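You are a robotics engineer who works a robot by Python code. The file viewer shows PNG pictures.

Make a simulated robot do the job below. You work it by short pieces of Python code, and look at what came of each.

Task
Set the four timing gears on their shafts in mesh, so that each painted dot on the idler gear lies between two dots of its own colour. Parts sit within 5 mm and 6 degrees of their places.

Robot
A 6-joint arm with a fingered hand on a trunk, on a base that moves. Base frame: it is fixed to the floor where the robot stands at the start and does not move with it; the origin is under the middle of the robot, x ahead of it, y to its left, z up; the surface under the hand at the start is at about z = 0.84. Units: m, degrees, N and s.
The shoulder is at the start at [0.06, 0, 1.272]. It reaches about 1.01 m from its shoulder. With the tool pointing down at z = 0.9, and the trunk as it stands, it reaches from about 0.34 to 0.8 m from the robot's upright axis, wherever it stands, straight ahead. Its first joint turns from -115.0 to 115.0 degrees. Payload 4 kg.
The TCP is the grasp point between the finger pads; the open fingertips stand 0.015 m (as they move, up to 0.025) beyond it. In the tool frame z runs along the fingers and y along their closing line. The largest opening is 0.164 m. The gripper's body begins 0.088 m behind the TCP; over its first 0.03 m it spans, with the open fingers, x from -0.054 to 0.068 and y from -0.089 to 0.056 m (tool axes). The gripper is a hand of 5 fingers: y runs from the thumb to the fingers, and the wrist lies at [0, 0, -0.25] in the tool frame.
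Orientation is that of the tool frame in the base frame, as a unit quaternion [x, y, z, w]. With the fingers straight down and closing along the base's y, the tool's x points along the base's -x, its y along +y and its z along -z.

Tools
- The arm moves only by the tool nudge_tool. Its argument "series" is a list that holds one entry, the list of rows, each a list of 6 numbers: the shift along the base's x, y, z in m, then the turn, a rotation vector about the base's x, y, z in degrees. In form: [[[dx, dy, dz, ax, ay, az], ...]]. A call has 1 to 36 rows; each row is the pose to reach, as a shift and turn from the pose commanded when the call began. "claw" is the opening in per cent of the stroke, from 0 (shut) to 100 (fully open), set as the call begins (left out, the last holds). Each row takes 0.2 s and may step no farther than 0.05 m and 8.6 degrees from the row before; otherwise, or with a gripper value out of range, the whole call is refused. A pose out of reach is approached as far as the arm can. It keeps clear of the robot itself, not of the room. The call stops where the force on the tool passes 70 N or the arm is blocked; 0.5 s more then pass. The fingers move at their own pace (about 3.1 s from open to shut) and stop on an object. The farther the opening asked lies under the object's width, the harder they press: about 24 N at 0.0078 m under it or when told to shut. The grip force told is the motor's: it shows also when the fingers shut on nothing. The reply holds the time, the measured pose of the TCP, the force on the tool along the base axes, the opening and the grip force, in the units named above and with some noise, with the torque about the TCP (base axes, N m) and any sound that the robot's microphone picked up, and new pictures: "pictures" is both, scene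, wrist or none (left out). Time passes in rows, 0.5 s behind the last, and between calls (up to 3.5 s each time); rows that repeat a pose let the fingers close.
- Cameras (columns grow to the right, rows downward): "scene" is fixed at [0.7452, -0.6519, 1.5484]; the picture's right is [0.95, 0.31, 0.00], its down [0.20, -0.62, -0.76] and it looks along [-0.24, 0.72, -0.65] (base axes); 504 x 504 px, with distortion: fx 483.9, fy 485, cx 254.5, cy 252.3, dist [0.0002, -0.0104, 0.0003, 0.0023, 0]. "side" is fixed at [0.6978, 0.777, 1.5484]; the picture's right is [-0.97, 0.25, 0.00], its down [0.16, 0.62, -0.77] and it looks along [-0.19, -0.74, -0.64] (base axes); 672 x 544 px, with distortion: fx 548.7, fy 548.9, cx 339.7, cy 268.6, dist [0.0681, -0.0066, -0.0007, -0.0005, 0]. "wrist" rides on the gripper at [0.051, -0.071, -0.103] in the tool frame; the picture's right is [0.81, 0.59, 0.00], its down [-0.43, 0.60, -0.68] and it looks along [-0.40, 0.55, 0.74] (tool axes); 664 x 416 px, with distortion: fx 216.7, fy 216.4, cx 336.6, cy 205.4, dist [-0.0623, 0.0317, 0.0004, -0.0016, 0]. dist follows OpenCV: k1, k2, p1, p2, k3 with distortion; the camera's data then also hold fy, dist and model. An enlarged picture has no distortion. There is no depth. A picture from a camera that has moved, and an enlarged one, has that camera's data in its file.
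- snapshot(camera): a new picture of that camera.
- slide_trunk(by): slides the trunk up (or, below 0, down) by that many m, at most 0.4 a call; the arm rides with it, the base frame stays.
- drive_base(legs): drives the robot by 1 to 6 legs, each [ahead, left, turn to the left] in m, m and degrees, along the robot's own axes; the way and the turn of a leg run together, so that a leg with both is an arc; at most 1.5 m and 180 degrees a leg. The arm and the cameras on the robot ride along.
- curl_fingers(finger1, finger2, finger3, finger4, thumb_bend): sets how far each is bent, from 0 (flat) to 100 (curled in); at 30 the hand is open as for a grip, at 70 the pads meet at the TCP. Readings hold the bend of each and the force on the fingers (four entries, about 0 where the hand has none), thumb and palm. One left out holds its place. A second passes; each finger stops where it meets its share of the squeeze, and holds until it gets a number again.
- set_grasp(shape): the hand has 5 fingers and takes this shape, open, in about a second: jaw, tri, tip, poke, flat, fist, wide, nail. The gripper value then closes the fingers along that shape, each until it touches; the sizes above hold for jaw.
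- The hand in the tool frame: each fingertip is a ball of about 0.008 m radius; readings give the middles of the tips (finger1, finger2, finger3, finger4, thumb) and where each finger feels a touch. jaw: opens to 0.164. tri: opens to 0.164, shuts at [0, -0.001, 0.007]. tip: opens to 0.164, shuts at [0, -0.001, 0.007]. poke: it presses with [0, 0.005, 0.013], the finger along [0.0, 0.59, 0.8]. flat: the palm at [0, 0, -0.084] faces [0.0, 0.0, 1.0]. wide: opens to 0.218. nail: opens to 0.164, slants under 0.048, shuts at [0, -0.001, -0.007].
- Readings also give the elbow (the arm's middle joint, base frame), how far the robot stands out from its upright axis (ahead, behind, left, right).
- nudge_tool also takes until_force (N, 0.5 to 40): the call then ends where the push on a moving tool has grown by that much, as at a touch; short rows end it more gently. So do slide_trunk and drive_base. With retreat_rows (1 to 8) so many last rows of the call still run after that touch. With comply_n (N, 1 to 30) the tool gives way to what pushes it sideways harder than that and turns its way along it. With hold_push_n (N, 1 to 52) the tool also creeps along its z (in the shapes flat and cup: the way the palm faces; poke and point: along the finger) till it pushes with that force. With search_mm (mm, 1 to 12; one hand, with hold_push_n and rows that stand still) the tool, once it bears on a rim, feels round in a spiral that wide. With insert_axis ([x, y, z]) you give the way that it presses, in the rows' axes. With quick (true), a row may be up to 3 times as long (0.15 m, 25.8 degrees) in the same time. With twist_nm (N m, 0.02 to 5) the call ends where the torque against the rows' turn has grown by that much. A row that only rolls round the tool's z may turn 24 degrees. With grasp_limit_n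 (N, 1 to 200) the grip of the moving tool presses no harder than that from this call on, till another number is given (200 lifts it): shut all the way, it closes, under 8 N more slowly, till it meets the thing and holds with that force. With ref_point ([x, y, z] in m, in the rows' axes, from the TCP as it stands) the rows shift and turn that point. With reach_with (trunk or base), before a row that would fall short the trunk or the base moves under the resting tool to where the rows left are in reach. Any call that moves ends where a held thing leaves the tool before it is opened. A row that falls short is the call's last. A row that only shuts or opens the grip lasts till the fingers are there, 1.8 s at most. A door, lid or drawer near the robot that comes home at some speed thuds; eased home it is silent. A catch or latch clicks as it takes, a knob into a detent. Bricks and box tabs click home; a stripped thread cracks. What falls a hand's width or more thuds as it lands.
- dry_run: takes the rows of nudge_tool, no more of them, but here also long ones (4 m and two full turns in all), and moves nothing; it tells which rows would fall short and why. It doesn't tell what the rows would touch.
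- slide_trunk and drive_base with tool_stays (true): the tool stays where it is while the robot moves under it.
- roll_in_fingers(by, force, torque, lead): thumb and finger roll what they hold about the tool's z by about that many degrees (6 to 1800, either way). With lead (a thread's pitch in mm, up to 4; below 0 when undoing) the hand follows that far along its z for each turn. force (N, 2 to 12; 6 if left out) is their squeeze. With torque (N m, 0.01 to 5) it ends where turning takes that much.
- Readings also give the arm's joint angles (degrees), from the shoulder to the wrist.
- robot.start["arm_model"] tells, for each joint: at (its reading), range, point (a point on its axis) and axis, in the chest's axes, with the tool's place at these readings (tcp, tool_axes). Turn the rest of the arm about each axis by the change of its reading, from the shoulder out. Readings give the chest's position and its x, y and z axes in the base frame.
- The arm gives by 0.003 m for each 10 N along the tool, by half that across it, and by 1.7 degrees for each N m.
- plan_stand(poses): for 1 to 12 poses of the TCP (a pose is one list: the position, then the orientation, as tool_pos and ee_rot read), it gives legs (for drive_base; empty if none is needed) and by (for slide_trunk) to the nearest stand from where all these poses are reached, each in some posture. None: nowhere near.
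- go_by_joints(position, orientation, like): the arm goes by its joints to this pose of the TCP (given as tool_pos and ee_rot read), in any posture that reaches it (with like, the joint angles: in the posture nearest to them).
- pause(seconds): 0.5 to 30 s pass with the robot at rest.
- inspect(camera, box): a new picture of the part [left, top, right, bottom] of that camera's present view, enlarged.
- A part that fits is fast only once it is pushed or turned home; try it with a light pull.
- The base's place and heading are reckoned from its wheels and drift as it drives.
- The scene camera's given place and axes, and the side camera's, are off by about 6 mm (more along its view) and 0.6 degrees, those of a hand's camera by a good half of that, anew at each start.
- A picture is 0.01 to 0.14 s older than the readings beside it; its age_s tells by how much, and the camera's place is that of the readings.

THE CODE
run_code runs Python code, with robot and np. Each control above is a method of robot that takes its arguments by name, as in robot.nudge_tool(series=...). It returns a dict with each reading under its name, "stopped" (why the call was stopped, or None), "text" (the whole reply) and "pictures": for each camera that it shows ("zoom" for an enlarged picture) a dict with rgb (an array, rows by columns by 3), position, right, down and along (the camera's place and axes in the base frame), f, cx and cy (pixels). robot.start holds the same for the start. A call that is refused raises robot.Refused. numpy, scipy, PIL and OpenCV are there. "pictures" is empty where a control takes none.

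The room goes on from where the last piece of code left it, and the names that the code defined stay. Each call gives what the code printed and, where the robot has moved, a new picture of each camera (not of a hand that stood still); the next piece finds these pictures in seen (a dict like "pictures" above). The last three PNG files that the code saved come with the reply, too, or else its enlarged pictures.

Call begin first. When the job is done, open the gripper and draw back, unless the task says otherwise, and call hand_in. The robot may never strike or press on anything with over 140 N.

Request:
begin()

```text
The code runs in /workdir/runs/start0.
clock: 0.0
tool_pos: [0.4986, 0.1432, 1.1567]
ee_rot: [0.0, 1.0, 0.0, 0.0]
wrist_force: [0.4, 0.3, 0.0]
torque: [-0.02, 0.03, 0.0]
width: 0.1641
finger_force: 0.1
shape: jaw
bend: [30.0, 30.0, 30.0, 30.0, 30.0]
finger forces: [0.0, 0.1, 0.0, 0.1, 0.0, 0.0]
fingertips: [[0.085, -0.0279, 0.0073], [0.0533, 0.0731, 0.0073], [-0.0529, 0.0726, 0.0068], [-0.0848, -0.0282, 0.0069], [0.0006, -0.089, 0.007]]
joint angles: [-18.0, 11.7, 0.0, 114.0, 0.0, 54.3, -72.0]
elbow: [0.1635, 0.0325, 1.6108]
trunk travel left (down, up): [-0.8, 0.19]
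robot x, y, heading: [-0.0005, 0.0004, -0.2]
stands out: [0.595, 0.308, 0.308, 0.308]
chest position: [0.0008, 0.0015, 1.2731]
chest axes: [[1.0, 0.0, -0.0005], [0.0, 1.0, -0.0006], [0.0005, 0.0006, 1.0]]
at 0 s; pictures: scene, wrist, side
```

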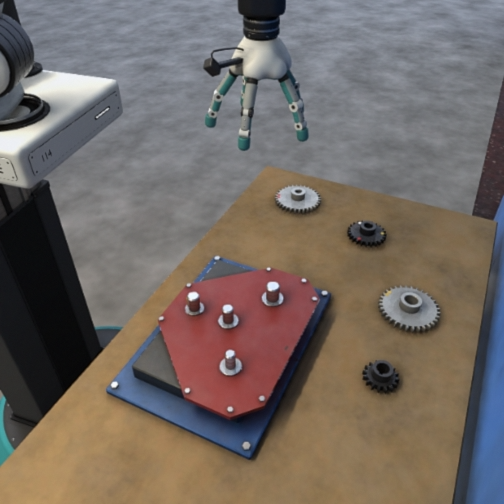

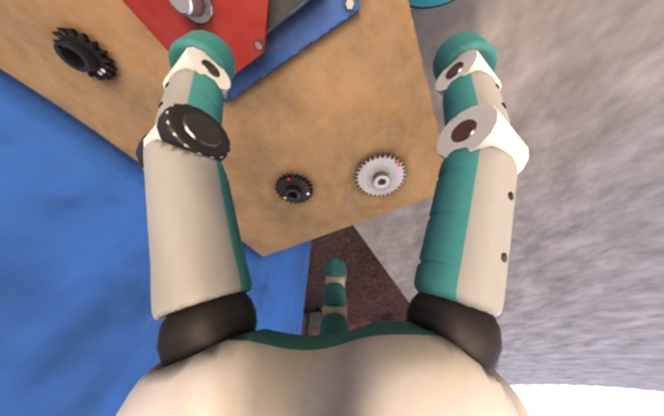

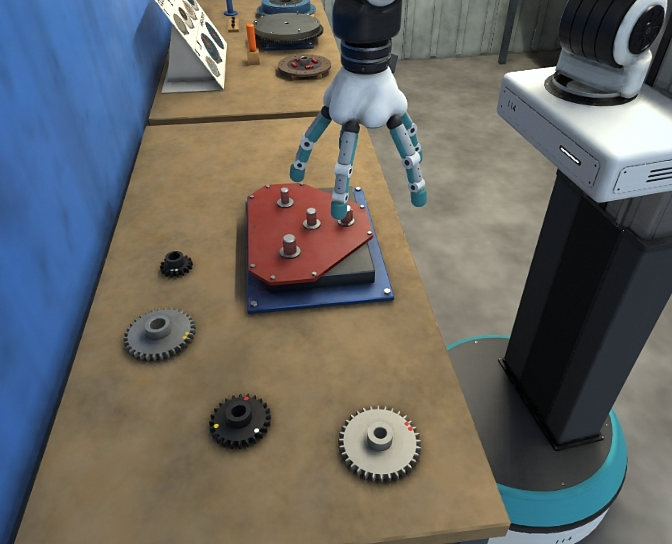

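```python
import json, pickle
from PIL import Image
print({k:(v if k not in('pictures','text') else None) for k,v in robot.start.items()})
for k,v in robot.start['pictures'].items():
    print(k,{a:(b if a!='rgb' else b.shape) for a,b in v.items()})
def save(p,name):
    Image.fromarray(np.asarray(p['rgb']).astype(np.uint8)).save(name)
z=robot.inspect(camera='side',box=[230,160,400,320]); print(z['text']); save(z['pictures']['zoom'],'a.png')
print({a:(b if a!='rgb' else b.shape) for a,b in z['pictures']['zoom'].items()})
z=robot.inspect(camera='side',box=[110,235,230,375]); save(z['pictures']['zoom'],'b.png')
z=robot.inspect(camera='side',box=[195,375,435,495]); save(z['pictures']['zoom'],'c.png')
```

```text
{'stopped': None, 'text': None, 'clock': 0.0, 'tool_pos': [0.4986, 0.1432, 1.1567], 'ee_rot': [0.0, 1.0, 0.0, 0.0], 'wrist_force': [0.4, 0.3, 0.0], 'torque': [-0.02, 0.03, 0.0], 'width': 0.1641, 'finger_force': 0.1, 'shape': 'jaw', 'bend': [30.0, 30.0, 30.0, 30.0, 30.0], 'finger forces': [0.0, 0.1, 0.0, 0.1, 0.0, 0.0], 'fingertips': [[0.085, -0.0279, 0.0073], [0.0533, 0.0731, 0.0073], [-0.0529, 0.0726, 0.0068], [-0.0848, -0.0282, 0.0069], [0.0006, -0.089, 0.007]], 'joint angles': [-18.0, 11.7, 0.0, 114.0, 0.0, 54.3, -72.0], 'elbow': [0.1635, 0.0325, 1.6108], 'trunk travel left (down, up)': [-0.8, 0.19], 'robot x, y, heading': [-0.0005, 0.0004, -0.2], 'stands out': [0.595, 0.308, 0.308, 0.308], 'chest position': [0.0008, 0.0015, 1.2731], 'chest axes': [[1.0, 0.0, -0.0005], [0.0, 1.0, -0.0006], [0.0005, 0.0006, 1.0]], 'pictures': None, 'arm_model': {'at': [-17.97, 11.69, 0.0, 114.01, -0.02, 54.3, -72.01], 'range': [[-112.0, 112.0], [-18.0, 155.0], [0.0, 0.0], [2.0, 147.0], [-164.0, 164.0], [-81.0, 81.0], [-172.0, 172.0]], 'point': [[0.0594, -0.0008, -0.1013], [0.0593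, -0.0008, -0.0013], [0.0797, 0.0057, 0.1024], [0.1634, 0.0328, 0.3364], [0.285, 0.0722, 0.2926], [0.4974, 0.1412, 0.1324], [0.4975, 0.1413, 0.0624]], 'axis': [[0.0005, 0.0006, -1.0], [-0.3086, 0.9512, 0.0004], [0.0, 0.0, 0.0], [-0.3086, 0.9512, 0.0004], [0.7728, 0.251, -0.5829], [-0.3087, 0.9512, 0.0002], [0.0006, 0.0004, -1.0]], 'slides': [False, False, False, False, False, False, False], 'tcp': [0.4976, 0.1413, -0.1176], 'tool_axes': [[-1.0, 0.0002, -0.0006], [0.0002, 1.0, 0.0004], [0.0006, 0.0004, -1.0]]}}
scene {'position': array([ 0.7452, -0.6519,  1.5484]), 'right': array([0.9503, 0.3115, 0.    ]), 'down': array([ 0.2027, -0.6185, -0.7592]), 'along': array([-0.2365,  0.7214, -0.6509]), 'f': 483.9, 'cx': 254.5, 'cy': 252.3, 'fy': 485.0, 'dist': array([ 0.0002, -0.0104,  0.0003,  0.0023,  0.    ]), 'model': 'radial', 'age_s': 0.066, 'rgb': (504, 504, 3)}
wrist {'position': array([0.4471, 0.0726, 1.2595]), 'right': array([-0.8084,  0.5886,  0.001 ]), 'down': array([0.4338, 0.5948, 0.6768]), 'along': array([ 0.3977,  0.5475, -0.7362]), 'f': 216.7, 'cx': 336.6, 'cy': 205.4, 'fy': 216.4, 'dist': array([-0.0623,  0.0317,  0.0004, -0.0016,  0.    ]), 'model': 'radial', 'age_s': 0.049, 'rgb': (416, 664, 3)}
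side {'position': array([0.6978, 0.777 , 1.5484]), 'right': array([-0.9674,  0.2533,  0.    ]), 'down': array([ 0.1631,  0.6228, -0.7652]), 'along': array([-0.1938, -0.7403, -0.6438]), 'f': 548.7, 'cx': 339.7, 'cy': 268.6, 'fy': 548.9, 'dist': array([ 0.0681, -0.0066, -0.0007, -0.0005,  0.    ]), 'model': 'radial', 'age_s': 0.04, 'rgb': (544, 672, 3)}
3.41 times; it has an f, cx and cy of its own
{'position': array([0.6978, 0.777 , 1.5484]), 'right': array([-0.9674,  0.2533,  0.    ]), 'down': array([ 0.1631,  0.6228, -0.7652]), 'along': array([-0.1938, -0.7403, -0.6438]), 'f': 1870.2, 'cx': 419.6, 'cy': 368.9, 'age_s': 0.04, 'rgb': (544, 672, 3)}
at 0 s; pictures: a.png, b.png, c.png
```

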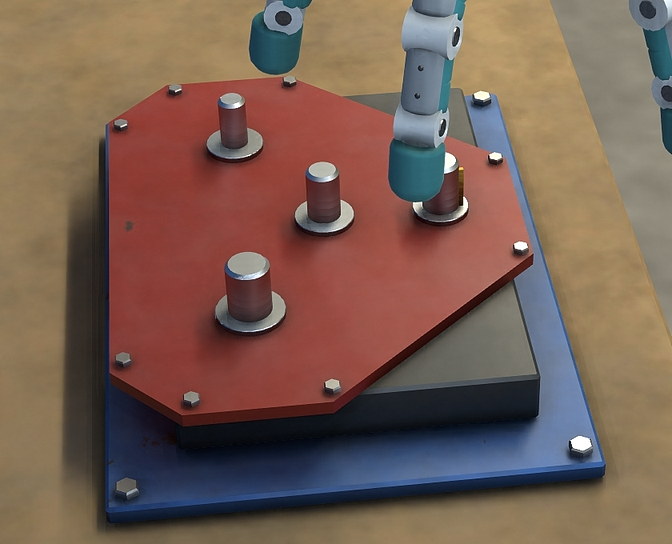

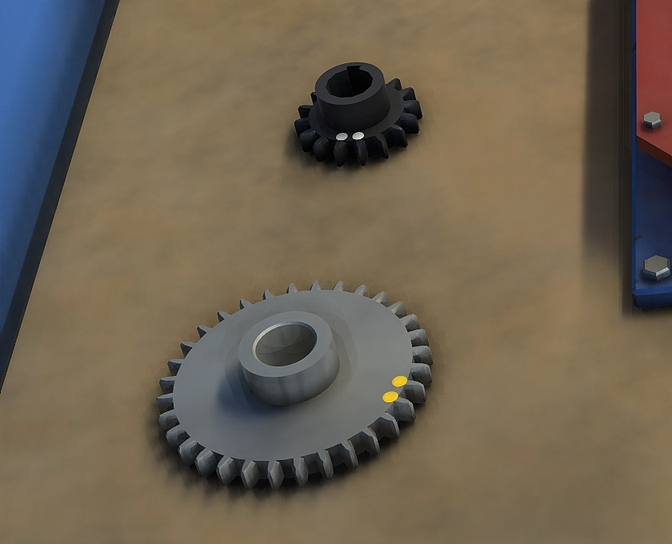

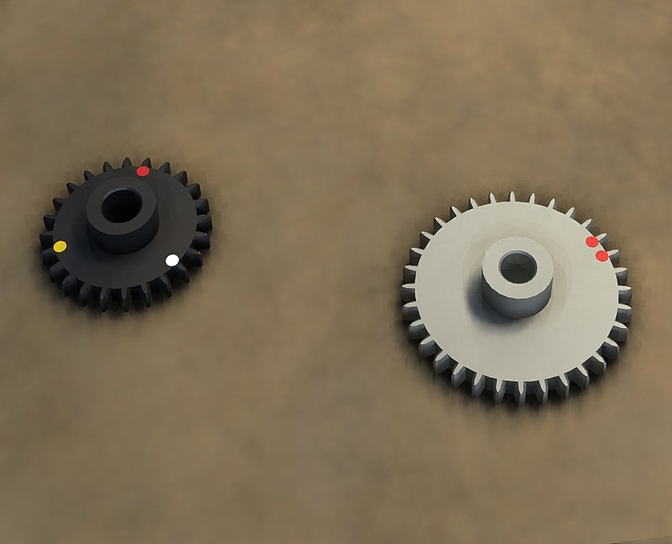

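```python
Z={}
def zoom(cam,box,name=None):
    z=robot.inspect(camera=cam,box=[int(round(b)) for b in box])['pictures']['zoom']
    if name: 
        save(z,name+'.png'); Z[name]=z
    return z
zoom('scene',[170,265,300,395],'s_sh')
zoom('scene',[345,270,460,405],'s_g1')
zoom('scene',[270,160,395,270],'s_g2')
```

```text
at 0 s; pictures: s_sh.png, s_g1.png, s_g2.png
```

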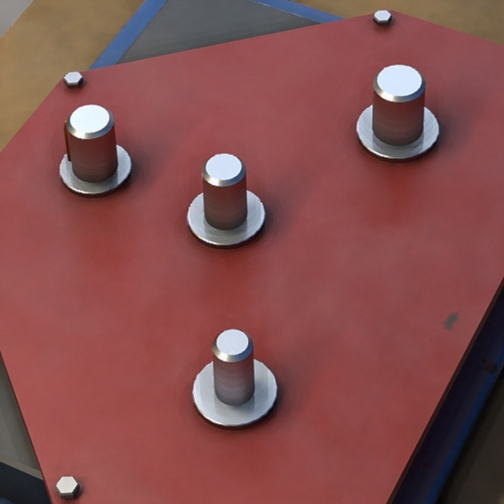

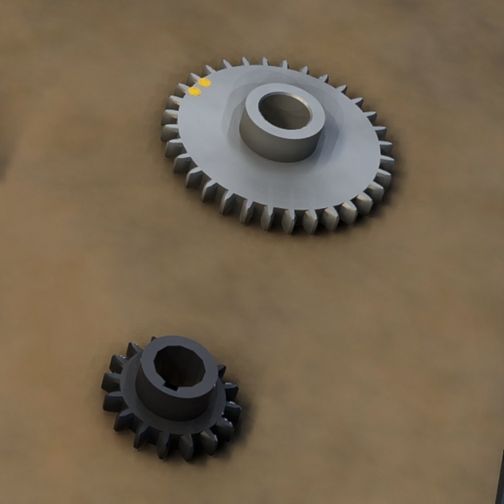

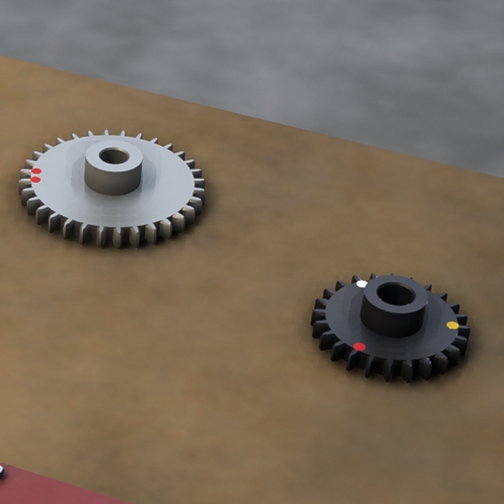

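```python
import cv2
from scipy.spatial.transform import Rotation as Rot
from scipy.optimize import least_squares
def camR(p):
    return np.array([p['right'],p['down'],p['along']],float)
def ray(p,u,v):
    fy=p.get('fy',p['f'])
    if 'dist' in p and p['dist'] is not None:
        K=np.array([[p['f'],0,p['cx']],[0,fy,p['cy']],[0,0,1]])
        x,y=cv2.undistortPointsIter(np.array([[[u,v]]],float),K,np.array(p['dist']),None,None,(3,50,1e-9))[0,0]
    else:
        x,y=(u-p['cx'])/p['f'],(v-p['cy'])/fy
    d=camR(p).T@np.array([x,y,1.]); return np.array(p['position'],float),d/np.linalg.norm(d)
def proj(p,X):
    X=np.atleast_2d(X); c=(X-np.array(p['position']))@camR(p).T
    x,y=c[:,0]/c[:,2],c[:,1]/c[:,2]
    if 'dist' in p and p['dist'] is not None:
        k1,k2,p1,p2,k3=p['dist']; r2=x*x+y*y; s=1+k1*r2+k2*r2**2+k3*r2**3
        x,y=x*s+2*p1*x*y+p2*(r2+2*x*x), y*s+p1*(r2+2*y*y)+2*p2*x*y
    return np.c_[x*p['f']+p['cx'],y*p.get('fy',p['f'])+p['cy']]
def tri(rays):
    A=np.zeros((3,3));b=np.zeros(3)
    for o,d in rays:
        M=np.eye(3)-np.outer(d,d);A+=M;b+=M@o
    X=np.linalg.solve(A,b)
    return X,[np.linalg.norm((np.eye(3)-np.outer(d,d))@(X-o)) for o,d in rays]
def onz(p,u,v,z):
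    o,d=ray(p,u,v); return o+d*(z-o[2])/d[2]
sc=robot.start['pictures']['scene']; sd=robot.start['pictures']['side']
np.set_printoptions(precision=4,suppress=True,linewidth=160)
pts={'sh_key':((193.5,296.5),(346,207)),'sh_mid':((228,308.5),(311,211)),'sh_big':((273,286),(289,238)),'sh_thin':((230,353.5),(284,189.5)),
'g_small':((382,367.5),(175,256)),'g_yel':((410.5,298),(157.5,323)),'g_idl':((368,226.5),(238,410)),'g_red':((298,191.5),(380,432))}
for k,(a,b) in pts.items():
    print(k,*tri([ray(sc,*a),ray(sd,*b)]))
```

```text
sh_key [ 0.4531 -0.1148  0.931 ] [np.float64(0.002115668767646228), np.float64(0.0021156687676460993)]
sh_mid [ 0.5224 -0.1218  0.9295] [np.float64(0.0006877450384550797), np.float64(0.0006877450384550281)]
sh_big [ 0.5812 -0.0447  0.9296] [np.float64(0.0003123536430162562), np.float64(0.0003123536430162827)]
sh_thin [ 0.5601 -0.2121  0.9311] [np.float64(0.00021531098371536537), np.float64(0.00021531098371541262)]
g_small [ 0.7955 -0.1181  0.8729] [np.float64(0.00040704811758276565), np.float64(0.00040704811758282073)]
g_yel [0.8288 0.0616 0.8735] [np.float64(0.001146812324354831), np.float64(0.0011468123243550282)]
g_idl [0.7183 0.2691 0.8687] [np.float64(0.0006102249848461373), np.float64(0.0006102249848461026)]
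g_red [0.5294 0.358  0.8697] [np.float64(0.0001853812094298486), np.float64(0.00018538120942977529)]
at 0 s; pictures: none, as the robot has not moved
```

```python
last=robot.pause(seconds=0.5)
print(last['text'])
p0=np.array(last['tool_pos'])
for k,t in {'small':[0.7955,-0.118,0.87],'yel':[0.829,0.062,0.87],'yelhi':[0.829,0.062,1.0],'idl':[0.718,0.269,0.87],'key':[0.453,-0.115,0.92],'keyhi':[0.453,-0.115,1.05]}.items():
    r=robot.dry_run(series=[[list(np.array(t)-p0)+[0,0,0]]])
    print(k,r['text'])
```

```text
clock: 0.5
tool_pos: [0.4983, 0.1432, 1.1569]
ee_rot: [0.0, 1.0, -0.001, -0.001]
wrist_force: [-0.1, -0.1, -0.4]
mean force: [0.03, -0.06, 0.18]
torque: [0.01, 0.01, 0.01]
width: 0.1641
finger_force: 0.0
shape: jaw
bend: [30.0, 30.0, 30.0, 30.0, 30.0]
finger forces: [0.1, 0.1, 0.0, 0.0, 0.1, 0.0]
fingertips: [[0.085, -0.0279, 0.0073], [0.0533, 0.0731, 0.0073], [-0.0529, 0.0726, 0.0068], [-0.0848, -0.0282, 0.0069], [0.0006, -0.089, 0.007]]
joint angles: [-18.0, 11.7, 0.0, 114.0, -0.1, 54.4, -71.9]
elbow: [0.1635, 0.0325, 1.6108]
trunk travel left (down, up): [-0.8, 0.19]
robot x, y, heading: [-0.0005, 0.0004, -0.2]
stands out: [0.595, 0.308, 0.308, 0.308]
chest position: [0.0008, 0.0015, 1.2731]
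chest axes: [[1.0, 0.0, -0.0005], [0.0, 1.0, -0.0007], [0.0005, 0.0007, 1.0]]
small every row is in reach
fingertips at the last pose, as now bent (base frame): [[0.71, -0.147, 0.862], [0.742, -0.046, 0.862], [0.848, -0.046, 0.862], [0.88, -0.147, 0.862], [0.795, -0.209, 0.862]]
yel would fall short: row 1 (row 1: the arm is stretched; short by 0.03 m and 0.0 degrees; no clear posture reaches the last pose from here; it does with the base 0.1 m ahead and 0.0 to the left; it does with the tool turned by [21.0, -21.0, 0.0] degrees about the base axes; with reach_with the robot looks for a place from which the rows are in reach)
fingertips at the last pose, as now bent (base frame): [[0.744, 0.033, 0.862], [0.776, 0.134, 0.862], [0.882, 0.134, 0.862], [0.914, 0.033, 0.862], [0.829, -0.029, 0.862]]
yelhi would fall short: row 1 (row 1: joint 5 at its end (1 is at the shoulder); short by 0.011 m and 0.0 degrees; no clear posture reaches the last pose from here; it does with the base 0.1 m ahead and 0.0 to the left; it does with the tool turned by [0.0, -15.0, 0.0] degrees about the base axes; with reach_with the robot looks for a place from which the rows are in reach)
fingertips at the last pose, as now bent (base frame): [[0.744, 0.033, 0.992], [0.776, 0.134, 0.992], [0.882, 0.134, 0.992], [0.914, 0.033, 0.992], [0.829, -0.029, 0.992]]
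idl every row is in reach
fingertips at the last pose, as now bent (base frame): [[0.633, 0.24, 0.862], [0.665, 0.341, 0.862], [0.771, 0.341, 0.862], [0.803, 0.24, 0.862], [0.718, 0.178, 0.862]]
key every row is in reach
fingertips at the last pose, as now bent (base frame): [[0.368, -0.144, 0.912], [0.4, -0.043, 0.912], [0.506, -0.043, 0.912], [0.538, -0.144, 0.912], [0.453, -0.206, 0.912]]
keyhi every row is in reach
fingertips at the last pose, as now bent (base frame): [[0.368, -0.144, 1.042], [0.4, -0.043, 1.042], [0.506, -0.043, 1.042], [0.538, -0.144, 1.042], [0.453, -0.206, 1.042]]
at 1 s; pictures: scene, wrist, side
```

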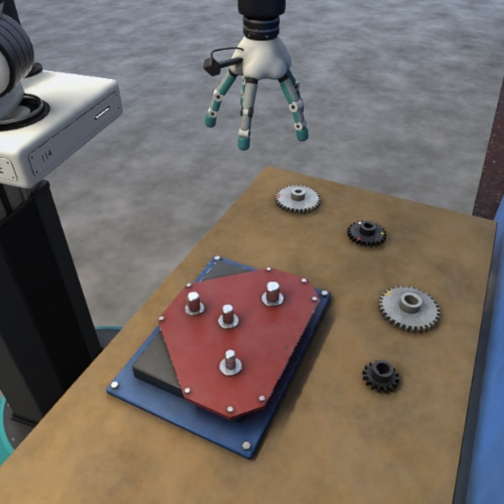

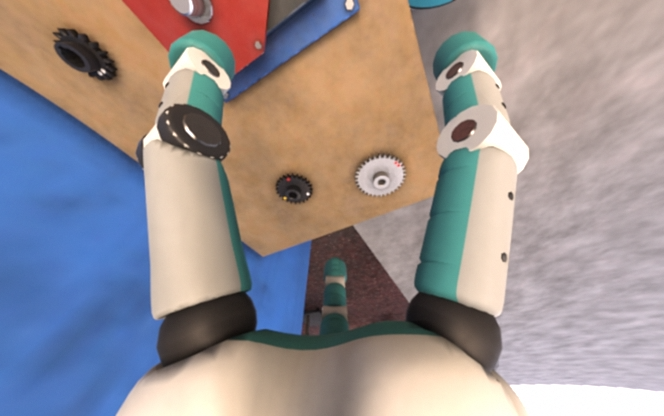

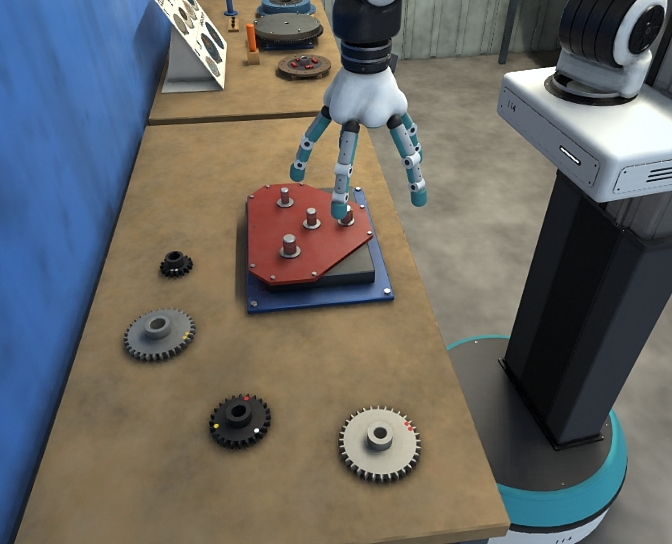

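```python
for uv in [(510,523),(440,335),(372,150),(18,543),(147,125),(75,390)]: print('side',uv,onz(sd,*uv,0.84))
for uv in [(268,166),(0,467),(495,220),(460,503)]: print('scene',uv,onz(sc,*uv,0.84))
zoom('side',[420,300,672,544],'a')
zoom('scene',[0,260,200,490],'b')
print(robot.plan_stand(poses=[[0.829,0.062,0.865,0,1,0,0],[0.829,0.062,1.0,0,1,0,0],[0.453,-0.115,0.92,0,1,0,0],[0.453,-0.115,1.05,0,1,0,0],[0.53,0.358,0.865,0,1,0,0]]))
```

```text
side (510, 523) [0.4019 0.5059 0.84  ]
side (440, 335) [0.3605 0.1813 0.84  ]
side (372, 150) [ 0.2754 -0.4939  0.84  ]
side (18, 543) [1.0001 0.3697 0.84  ]
side (147, 125) [ 0.8555 -0.7924  0.84  ]
side (75, 390) [0.96   0.1432 0.84  ]
scene (268, 166) [0.4072 0.5019 0.84  ]
scene (0, 467) [ 0.2797 -0.4501  0.84  ]
scene (495, 220) [1.006  0.4301 0.84  ]
scene (460, 503) [ 0.929  -0.2894  0.84  ]
{'stopped': None, 'text': 'legs: [[0.225, 0.15, 0.0]]\nby: 0.0', 'legs': [[0.225, 0.15, 0.0]], 'by': 0.0, 'pictures': {}}
at 1 s; pictures: scene, wrist, side, a.png, b.png
```

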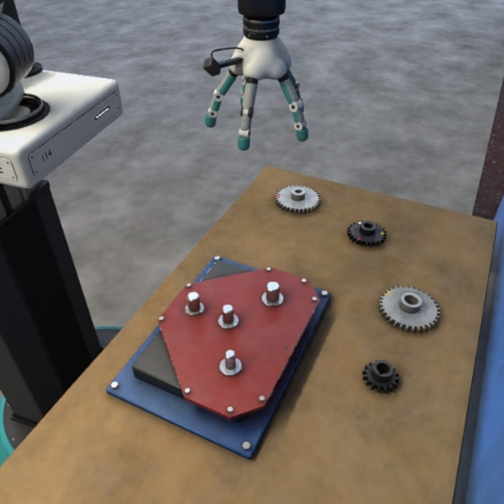

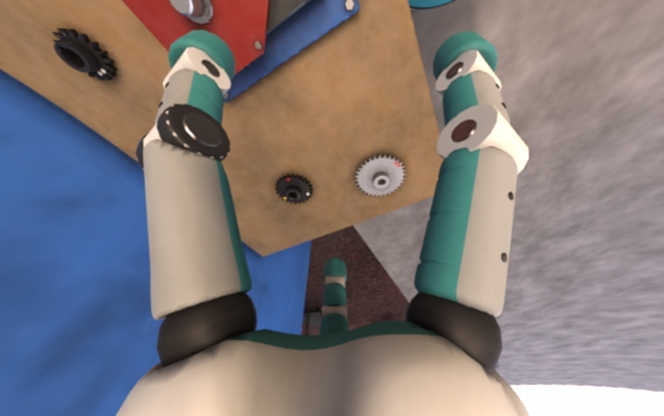

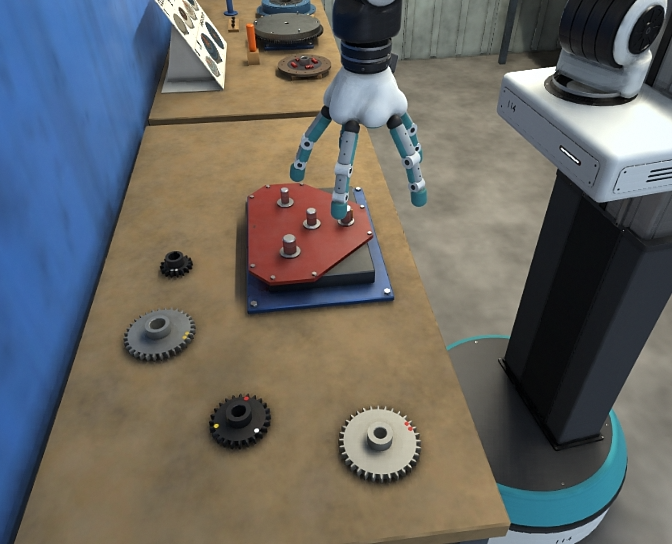

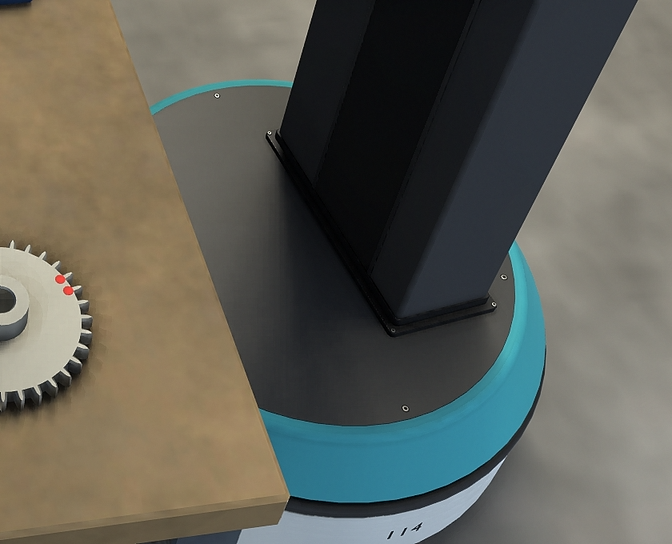

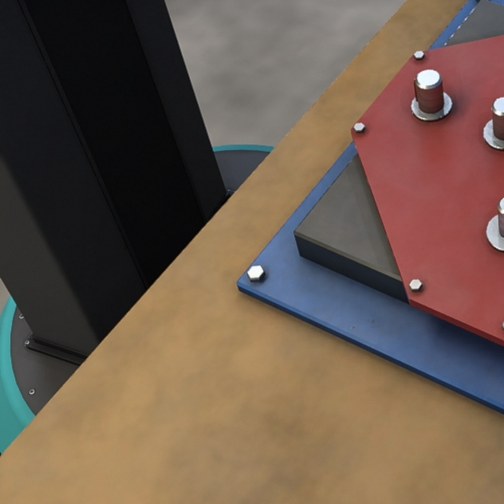

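```python
R0=Rot.from_quat([0,1,0,0])
def Ryaw(psi,tilt=None):
    R=Rot.from_euler('z',psi,degrees=True)*R0
    if tilt is not None: R=Rot.from_rotvec(np.radians(tilt))*R
    return R
def yaw_of(R):
    x=R.as_matrix()[:,1]; a=np.degrees(np.arctan2(x[1],x[0]))-90
    while a>90:a-=360
    while a<-270:a+=360
    return a
def brief(r):
    return f"t={r['clock']} pos={np.array(r['tool_pos'])} yaw={yaw_of(Rot.from_quat(r['ee_rot'])):.1f} zax={Rot.from_quat(r['ee_rot']).as_matrix()[:2,2]} F={r.get('mean force',r['wrist_force'])} T={r['torque']} w={r['width']} ff={r['finger_force']} stop={r['stopped']}"
def nudge(rows,**kw):
    global last
    last=robot.nudge_tool(series=[[[float(x) for x in r] for r in rows]],**kw); return last
def cur(): return np.array(last['tool_pos']),Rot.from_quat(last['ee_rot'])
def goto(p=None,psi=None,step=0.03,astep=6,tilt=None,hold=1,**kw):
    """straight move to p with yaw psi (continuous, -270..90), by measured pose"""
    p0,Rc=cur(); y0=yaw_of(Rc)
    p=p0 if p is None else np.array(p,float); psi=y0 if psi is None else psi
    t0=(Rc*Ryaw(y0).inv()).as_rotvec(degrees=True); t1=np.zeros(3) if tilt is None else np.array(tilt,float)
    n=int(max(1,np.ceil(np.linalg.norm(p-p0)/step),np.ceil((abs(psi-y0)+np.linalg.norm(t1-t0))/astep)))
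    P=[p0+(p-p0)*i/n for i in range(n+1)]
    Rs=[Ryaw(y0+(psi-y0)*i/n,t0+(t1-t0)*i/n) for i in range(n+1)]; Rs[0]=Rc
    i=0
    while i<n:
        j=min(n,i+28)
        while j>i+1 and abs(psi-y0)*(j-i)/n>170: j-=1
        rows=[list(P[k]-P[i])+list((Rs[k]*Rs[i].inv()).as_rotvec(degrees=True)) for k in range(i+1,j+1)]
        if j==n: rows+= [rows[-1]]*hold
        r=nudge(rows,**kw)
        if r['stopped']: print('STOP',r['stopped']); break
        i=j
    return last
goto([0.40,0.36,1.15],-40); print(brief(last))
goto([0.24,0.42,1.12],-80); print(brief(last)); print(last['text'])
```

```text
t=3.3 pos=[0.399  0.3585 1.1497] yaw=-39.9 zax=[0.0026 0.0012] F=[-0.6, -0.3, -0.4] T=[-0.01, 0.02, -0.02] w=0.1641 ff=0.0 stop=None
t=5.3 pos=[0.238  0.4219 1.1203] yaw=-80.2 zax=[0. 0.] F=[0.7, 0.2, -0.2] T=[0.02, 0.02, 0.01] w=0.1641 ff=0.1 stop=None
clock: 5.3
tool_pos: [0.238, 0.4219, 1.1203]
ee_rot: [0.644, 0.765, 0.0, 0.0]
wrist_force: [0.7, 0.2, -0.2]
torque: [0.02, 0.02, 0.01]
width: 0.1641
finger_force: 0.1
shape: jaw
bend: [30.0, 30.0, 30.0, 30.0, 30.0]
finger forces: [0.0, 0.1, 0.1, 0.1, 0.0, 0.0]
fingertips: [[0.085, -0.0279, 0.0073], [0.0533, 0.0731, 0.0073], [-0.0529, 0.0726, 0.0068], [-0.0848, -0.0282, 0.0069], [0.0006, -0.089, 0.007]]
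joint angles: [-67.0, 14.4, 0.0, 116.5, 0.0, 49.1, 57.3]
elbow: [0.1095, 0.1169, 1.6033]
joints allow a turn about the tool's z of: [110.0, -230.0]
trunk travel left (down, up): [-0.8, 0.19]
robot x, y, heading: [-0.0005, 0.0004, -0.2]
stands out: [0.331, 0.308, 0.513, 0.308]
chest position: [0.0001, 0.0017, 1.2729]
chest axes: [[1.0, 0.0, -0.0002], [0.0, 1.0, -0.0011], [0.0002, 0.0011, 1.0]]
at 5 s; pictures: scene, wrist, side
```

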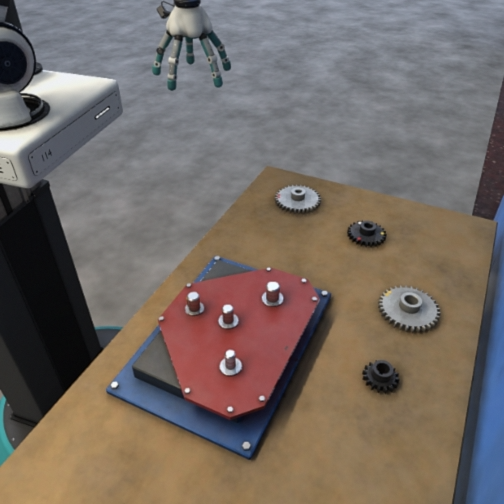

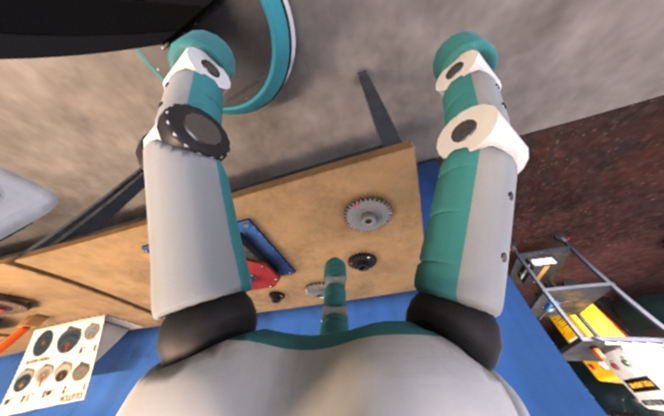

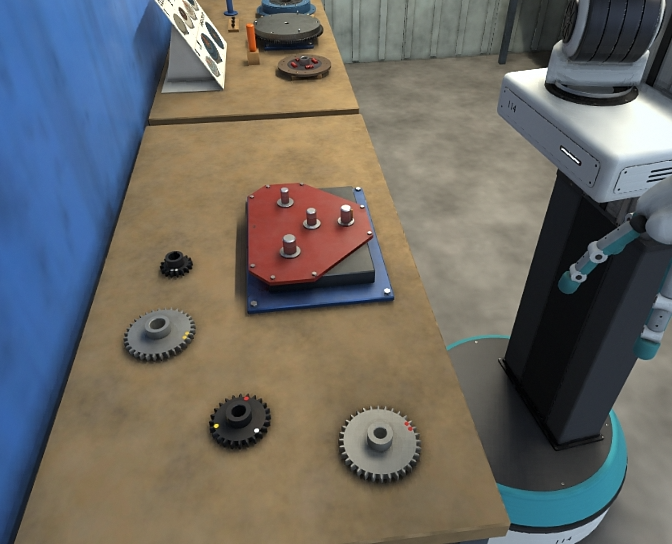

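```python
C0={'sh_key':[0.4531,-0.1148,0.915],'sh_mid':[0.5224,-0.1218,0.915],'sh_big':[0.5812,-0.0447,0.915],'sh_thin':[0.5601,-0.2121,0.915],
'g_small':[0.7955,-0.1181,0.855],'g_yel':[0.8288,0.0616,0.855],'g_idl':[0.7183,0.2691,0.855],'g_red':[0.5294,0.358,0.855]}
def zoom_at(cam,pic,X,mag=6,name=None):
    u,v=proj(pic,np.array(X))[0]; H,W=pic['rgb'].shape[:2]
    w,h=W/mag,H/mag
    l=min(max(u-w/2,0),W-w); t=min(max(v-h/2,0),H-h)
    z=robot.inspect(camera=cam,box=[int(l),int(t),int(l)+int(round(w)),int(t)+int(round(h))])['pictures']['zoom']
    z['cam']=cam
    if name: Z[name]=z
    return z
for k,X in C0.items():
    zoom_at('scene',sc,X,6,'scene_'+k); zoom_at('side',sd,X,6,'side_'+k)
def mosaic(ims,cols,name):
    ims=[np.asarray(i).astype(np.uint8) for i in ims]
    H=max(i.shape[0] for i in ims);W=max(i.shape[1] for i in ims); rows=(len(ims)+cols-1)//cols
    M=np.zeros((H*rows,W*cols,3),np.uint8)
    for n,i in enumerate(ims): M[n//cols*H:n//cols*H+i.shape[0],n%cols*W:n%cols*W+i.shape[1]]=i
    Image.fromarray(M).save(name)
mosaic([Z['side_'+k]['rgb'] for k in list(C0)[:4]],2,'a.png')
mosaic([Z['side_'+k]['rgb'] for k in list(C0)[4:]],2,'b.png')
mosaic([Z['scene_'+k]['rgb'] for k in list(C0)[4:]],2,'c.png')
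```

```text
at 5 s; pictures: a.png, b.png, c.png
```

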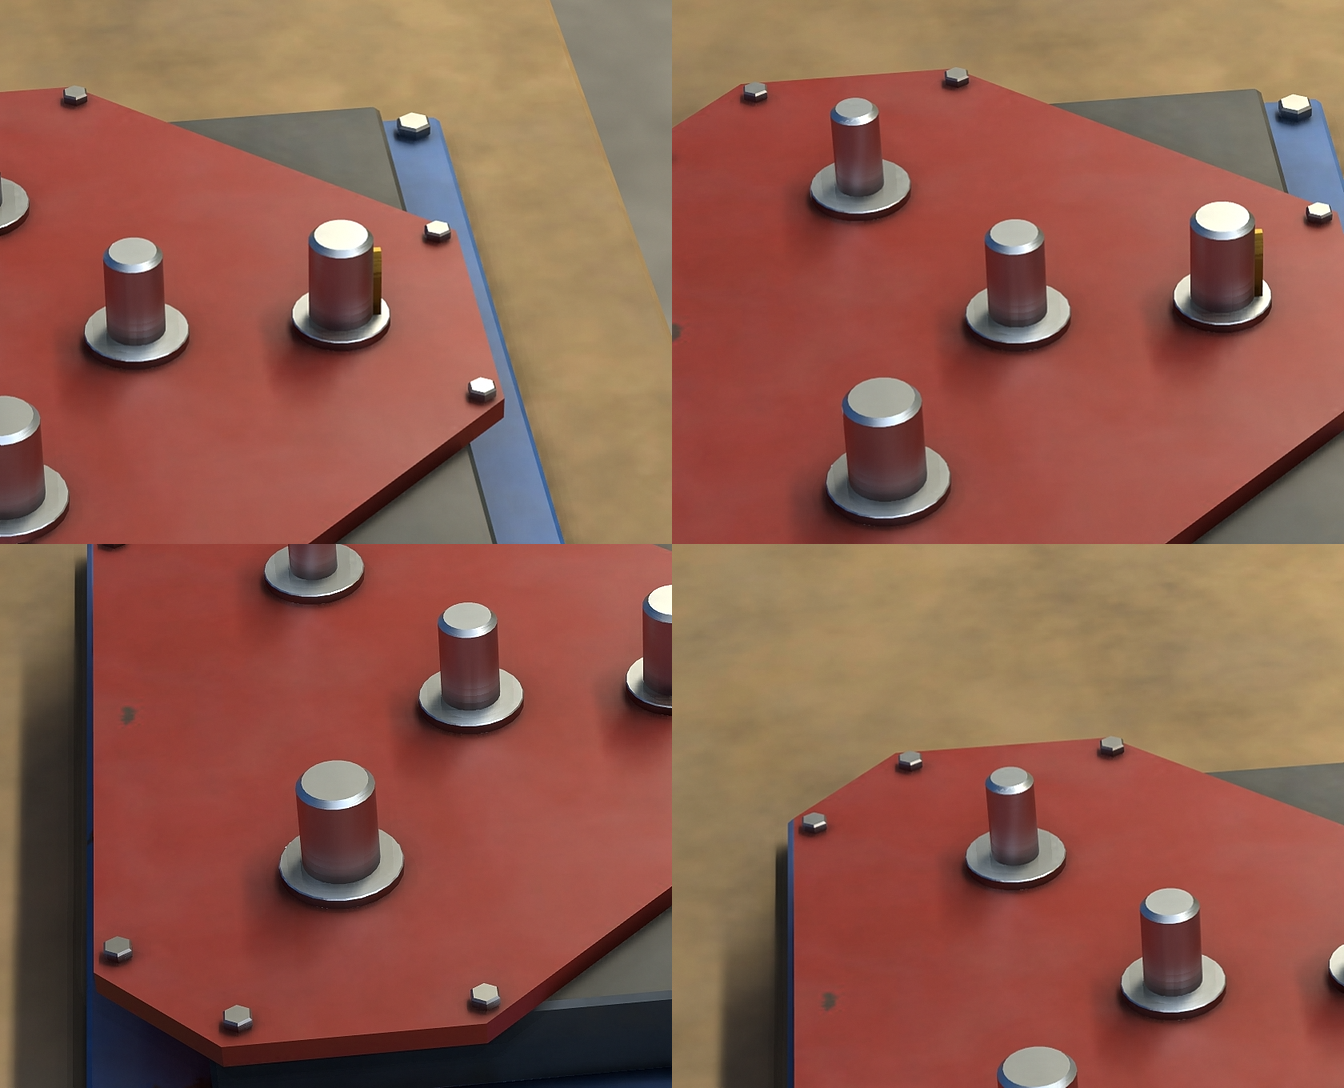

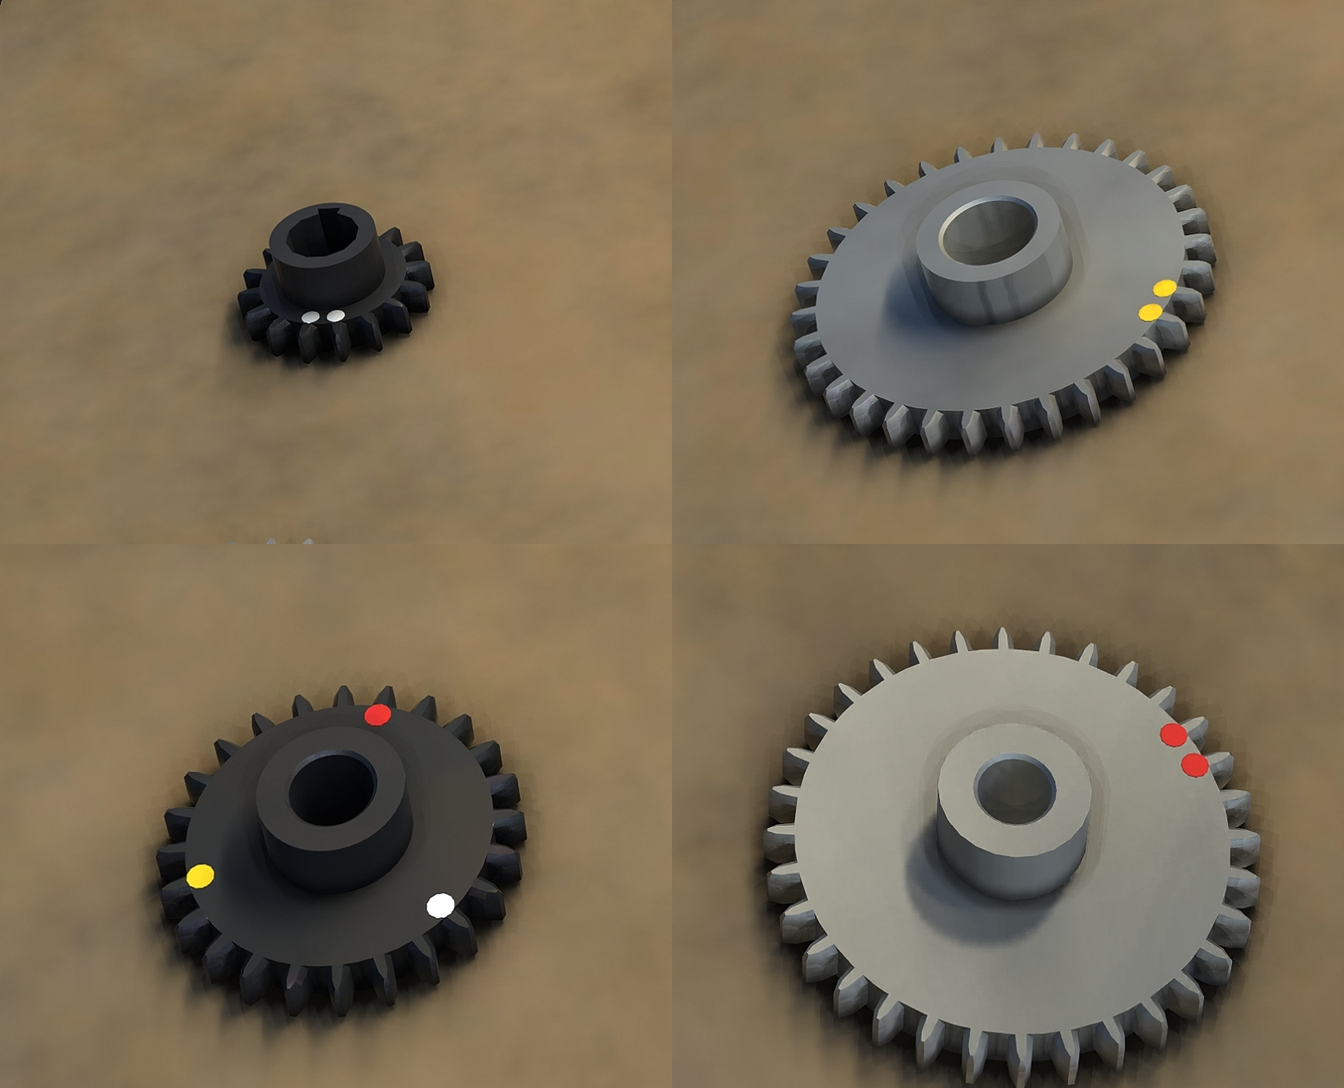

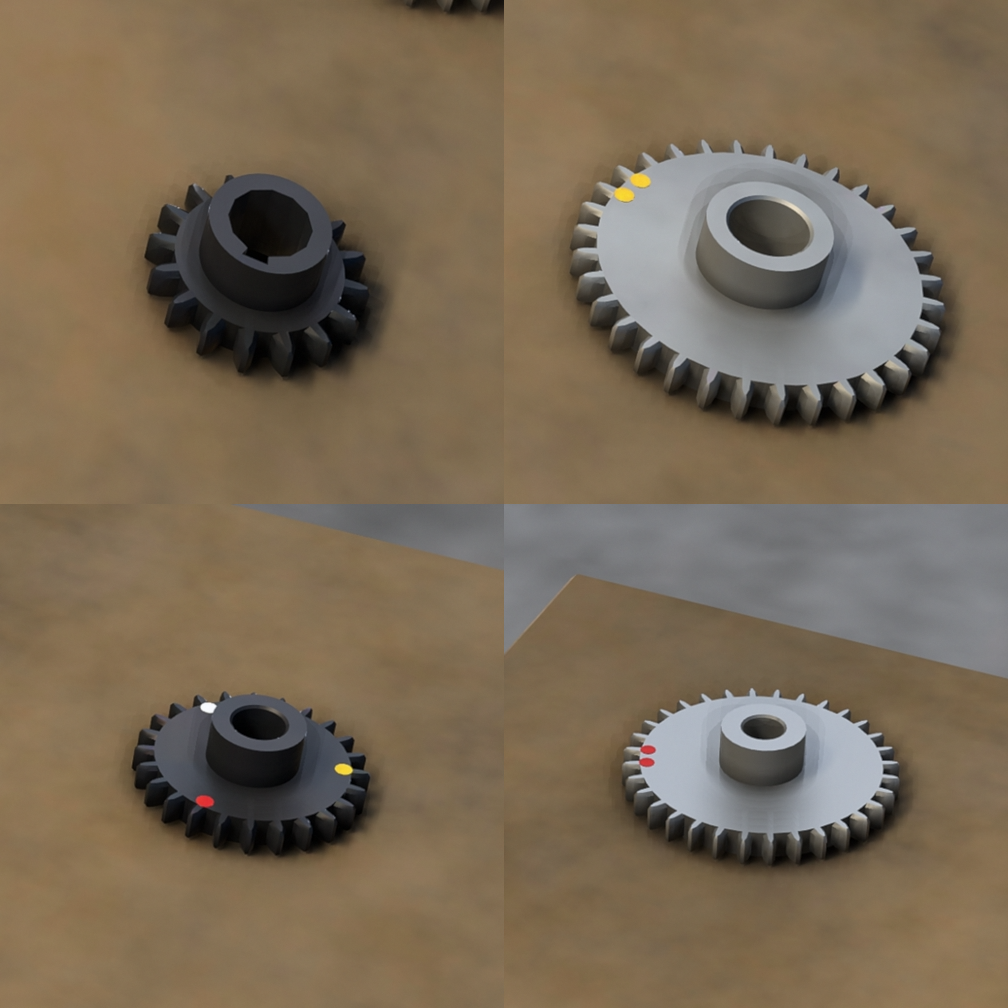

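```python
goto([0.45,0.20,1.12],-80); print(brief(last))
last=robot.drive_base(legs=[[0.07,0,0]]); print(last['text'])
p0,_=cur()
for k,t in {'small':[0.7955,-0.118,0.86],'smallhi':[0.7955,-0.118,1.0],'yel':[0.829,0.062,0.86],'yelhi':[0.829,0.062,1.0],'idl':[0.718,0.269,0.86],'key':[0.453,-0.115,0.91],'keyhi':[0.453,-0.115,1.05]}.items():
    r=robot.dry_run(series=[[list(np.array(t)-p0)+[0,0,0]]])
    print(k,r['text'].split('\n')[0])
```

```text
t=8.1 pos=[0.4531 0.1964 1.1193] yaw=-80.2 zax=[-0.0031  0.0026] F=[0.0, -0.7, 0.4] T=[0.0, 0.03, 0.01] w=0.1641 ff=0.1 stop=None
clock: 9.5
tool_pos: [0.5238, 0.1955, 1.1194]
ee_rot: [0.644, 0.765, 0.0, -0.002]
wrist_force: [0.4, -0.6, 0.0]
torque: [-0.02, 0.01, 0.01]
width: 0.1641
finger_force: 0.0
shape: jaw
bend: [30.0, 30.0, 30.0, 30.0, 30.0]
finger forces: [0.1, 0.0, 0.1, 0.0, 0.0, 0.0]
fingertips: [[0.0859, -0.0279, 0.0065], [0.0533, 0.0731, 0.0073], [-0.0529, 0.0726, 0.0068], [-0.0848, -0.0282, 0.0069], [0.0006, -0.089, 0.007]]
joint angles: [-26.4, 12.0, 0.0, 119.8, 0.2, 48.2, 16.5]
elbow: [0.2321, 0.0476, 1.6082]
trunk travel left (down, up): [-0.8, 0.19]
robot x, y, heading: [0.0711, 0.0022, -0.3]
stands out: [0.546, 0.328, 0.308, 0.308]
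chest position: [0.0722, 0.0017, 1.2736]
chest axes: [[1.0, 0.0006, -0.0006], [-0.0006, 1.0, -0.0007], [0.0006, 0.0007, 1.0]]
small every row is in reach
smallhi every row is in reach
yel every row is in reach
yelhi every row is in reach
idl every row is in reach
key every row is in reach
keyhi every row is in reach
at 9 s; pictures: scene, wrist, side
```

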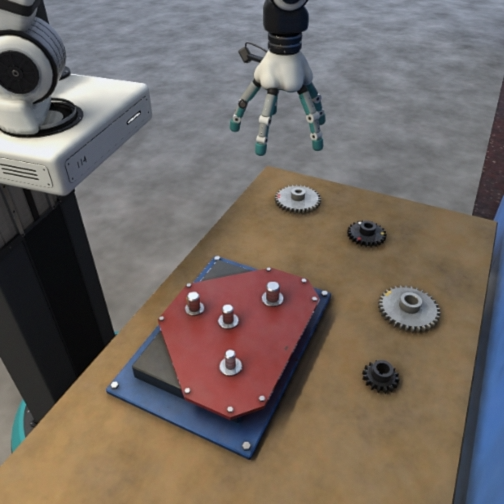

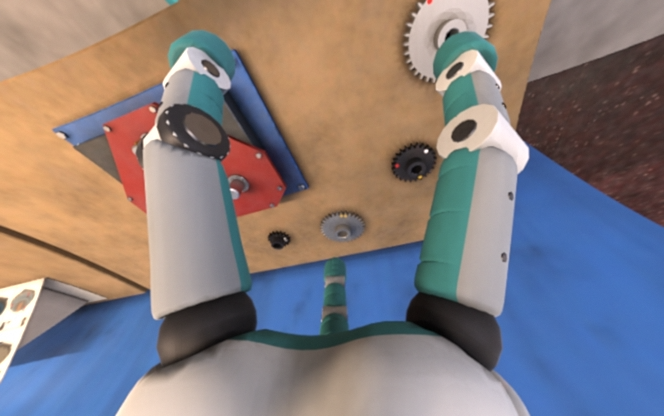

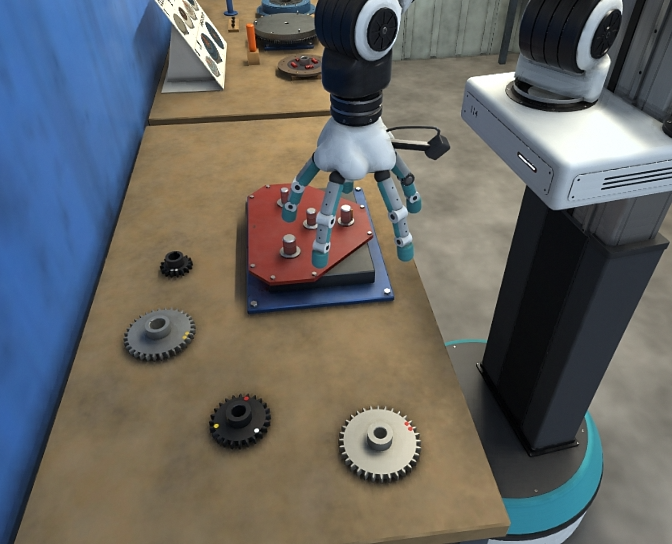

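```python
def settle(s=1.0):
    global last
    last=robot.pause(seconds=s); return last
def go(p=None,psi=None,tol=0.0006,**kw):
    p0,Rc=cur()
    p=p0 if p is None else np.array(p,float); psi=yaw_of(Rc) if psi is None else psi
    goto(p,psi,**kw)
    if last['stopped']: return last
    settle(0.7)
    kw.pop('claw',None)
    for i in range(2):
        e=p-cur()[0]; ea=(Ryaw(psi,kw.get('tilt'))*cur()[1].inv()).magnitude()
        if np.linalg.norm(e)<tol and np.degrees(ea)<0.3: break
        goto(p,psi,**kw); settle(0.5)
    return last
def snap(cam): 
    r=robot.snapshot(camera=cam); return r['pictures'][cam]
goto([0.53,-0.12,1.05],-90); print(brief(last))
for i in range(5): settle(0.5); print(brief(last))
go([0.53,-0.12,1.0],-90); print(brief(last))
w=snap('wrist'); 
z=zoom_at('wrist',w,[0.5224,-0.1218,0.92],3); save(z,'a.png'); print({a:b for a,b in z.items() if a!='rgb'}); print({a:b for a,b in w.items() if a!='rgb'})
```

```text
t=12.9 pos=[ 0.5318 -0.1188  1.0505] yaw=-90.0 zax=[ 0.0014 -0.0014] F=[-0.2, 0.0, 0.2] T=[-0.01, -0.02, -0.01] w=0.1641 ff=0.1 stop=None
t=13.4 pos=[ 0.5318 -0.1189  1.0505] yaw=-90.0 zax=[ 0.0014 -0.0014] F=[-0.05, 0.05, -0.23] T=[0.06, -0.01, -0.01] w=0.1641 ff=0.0 stop=None
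t=13.9 pos=[ 0.5318 -0.1189  1.0505] yaw=-90.0 zax=[ 0.0014 -0.0014] F=[-0.17, -0.14, 0.13] T=[0.03, -0.05, -0.01] w=0.1641 ff=0.1 stop=None
t=14.4 pos=[ 0.5318 -0.1189  1.0505] yaw=-90.0 zax=[ 0.0014 -0.0014] F=[0.31, 0.12, 0.1] T=[0.01, -0.01, -0.01] w=0.1641 ff=0.1 stop=None
t=14.9 pos=[ 0.5318 -0.1189  1.0505] yaw=-90.0 zax=[ 0.0014 -0.0014] F=[-0.08, 0.14, -0.24] T=[-0.01, 0.01, 0.02] w=0.1641 ff=0.1 stop=None
t=15.5 pos=[ 0.5318 -0.1189  1.0505] yaw=-90.0 zax=[ 0.0014 -0.0014] F=[-0.24, -0.02, 0.2] T=[0.01, -0.01, -0.02] w=0.1641 ff=0.1 stop=None
t=19.0 pos=[ 0.5297 -0.1211  0.9996] yaw=-90.3 zax=[-0.     -0.0028] F=[-0.38, 0.12, -0.08] T=[0.0, 0.04, 0.02] w=0.1641 ff=0.2 stop=None
{'position': array([ 0.4605, -0.0673,  1.1022]), 'right': array([ 0.5925,  0.8056, -0.0026]), 'down': array([ 0.5917, -0.4329,  0.68  ]), 'along': array([ 0.5467, -0.4045, -0.7332]), 'f': 625.9, 'cx': 355.0, 'cy': 424.8, 'age_s': 0.035, 'cam': 'wrist'}
{'position': array([ 0.4605, -0.0673,  1.1022]), 'right': array([ 0.5925,  0.8056, -0.0026]), 'down': array([ 0.5917, -0.4329,  0.68  ]), 'along': array([ 0.5467, -0.4045, -0.7332]), 'f': 216.7, 'cx': 336.6, 'cy': 205.4, 'fy': 216.4, 'dist': array([-0.0623,  0.0317,  0.0004, -0.0016,  0.    ]), 'model': 'radial', 'age_s': 0.035}
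at 19 s; pictures: scene, wrist, side, a.png
```

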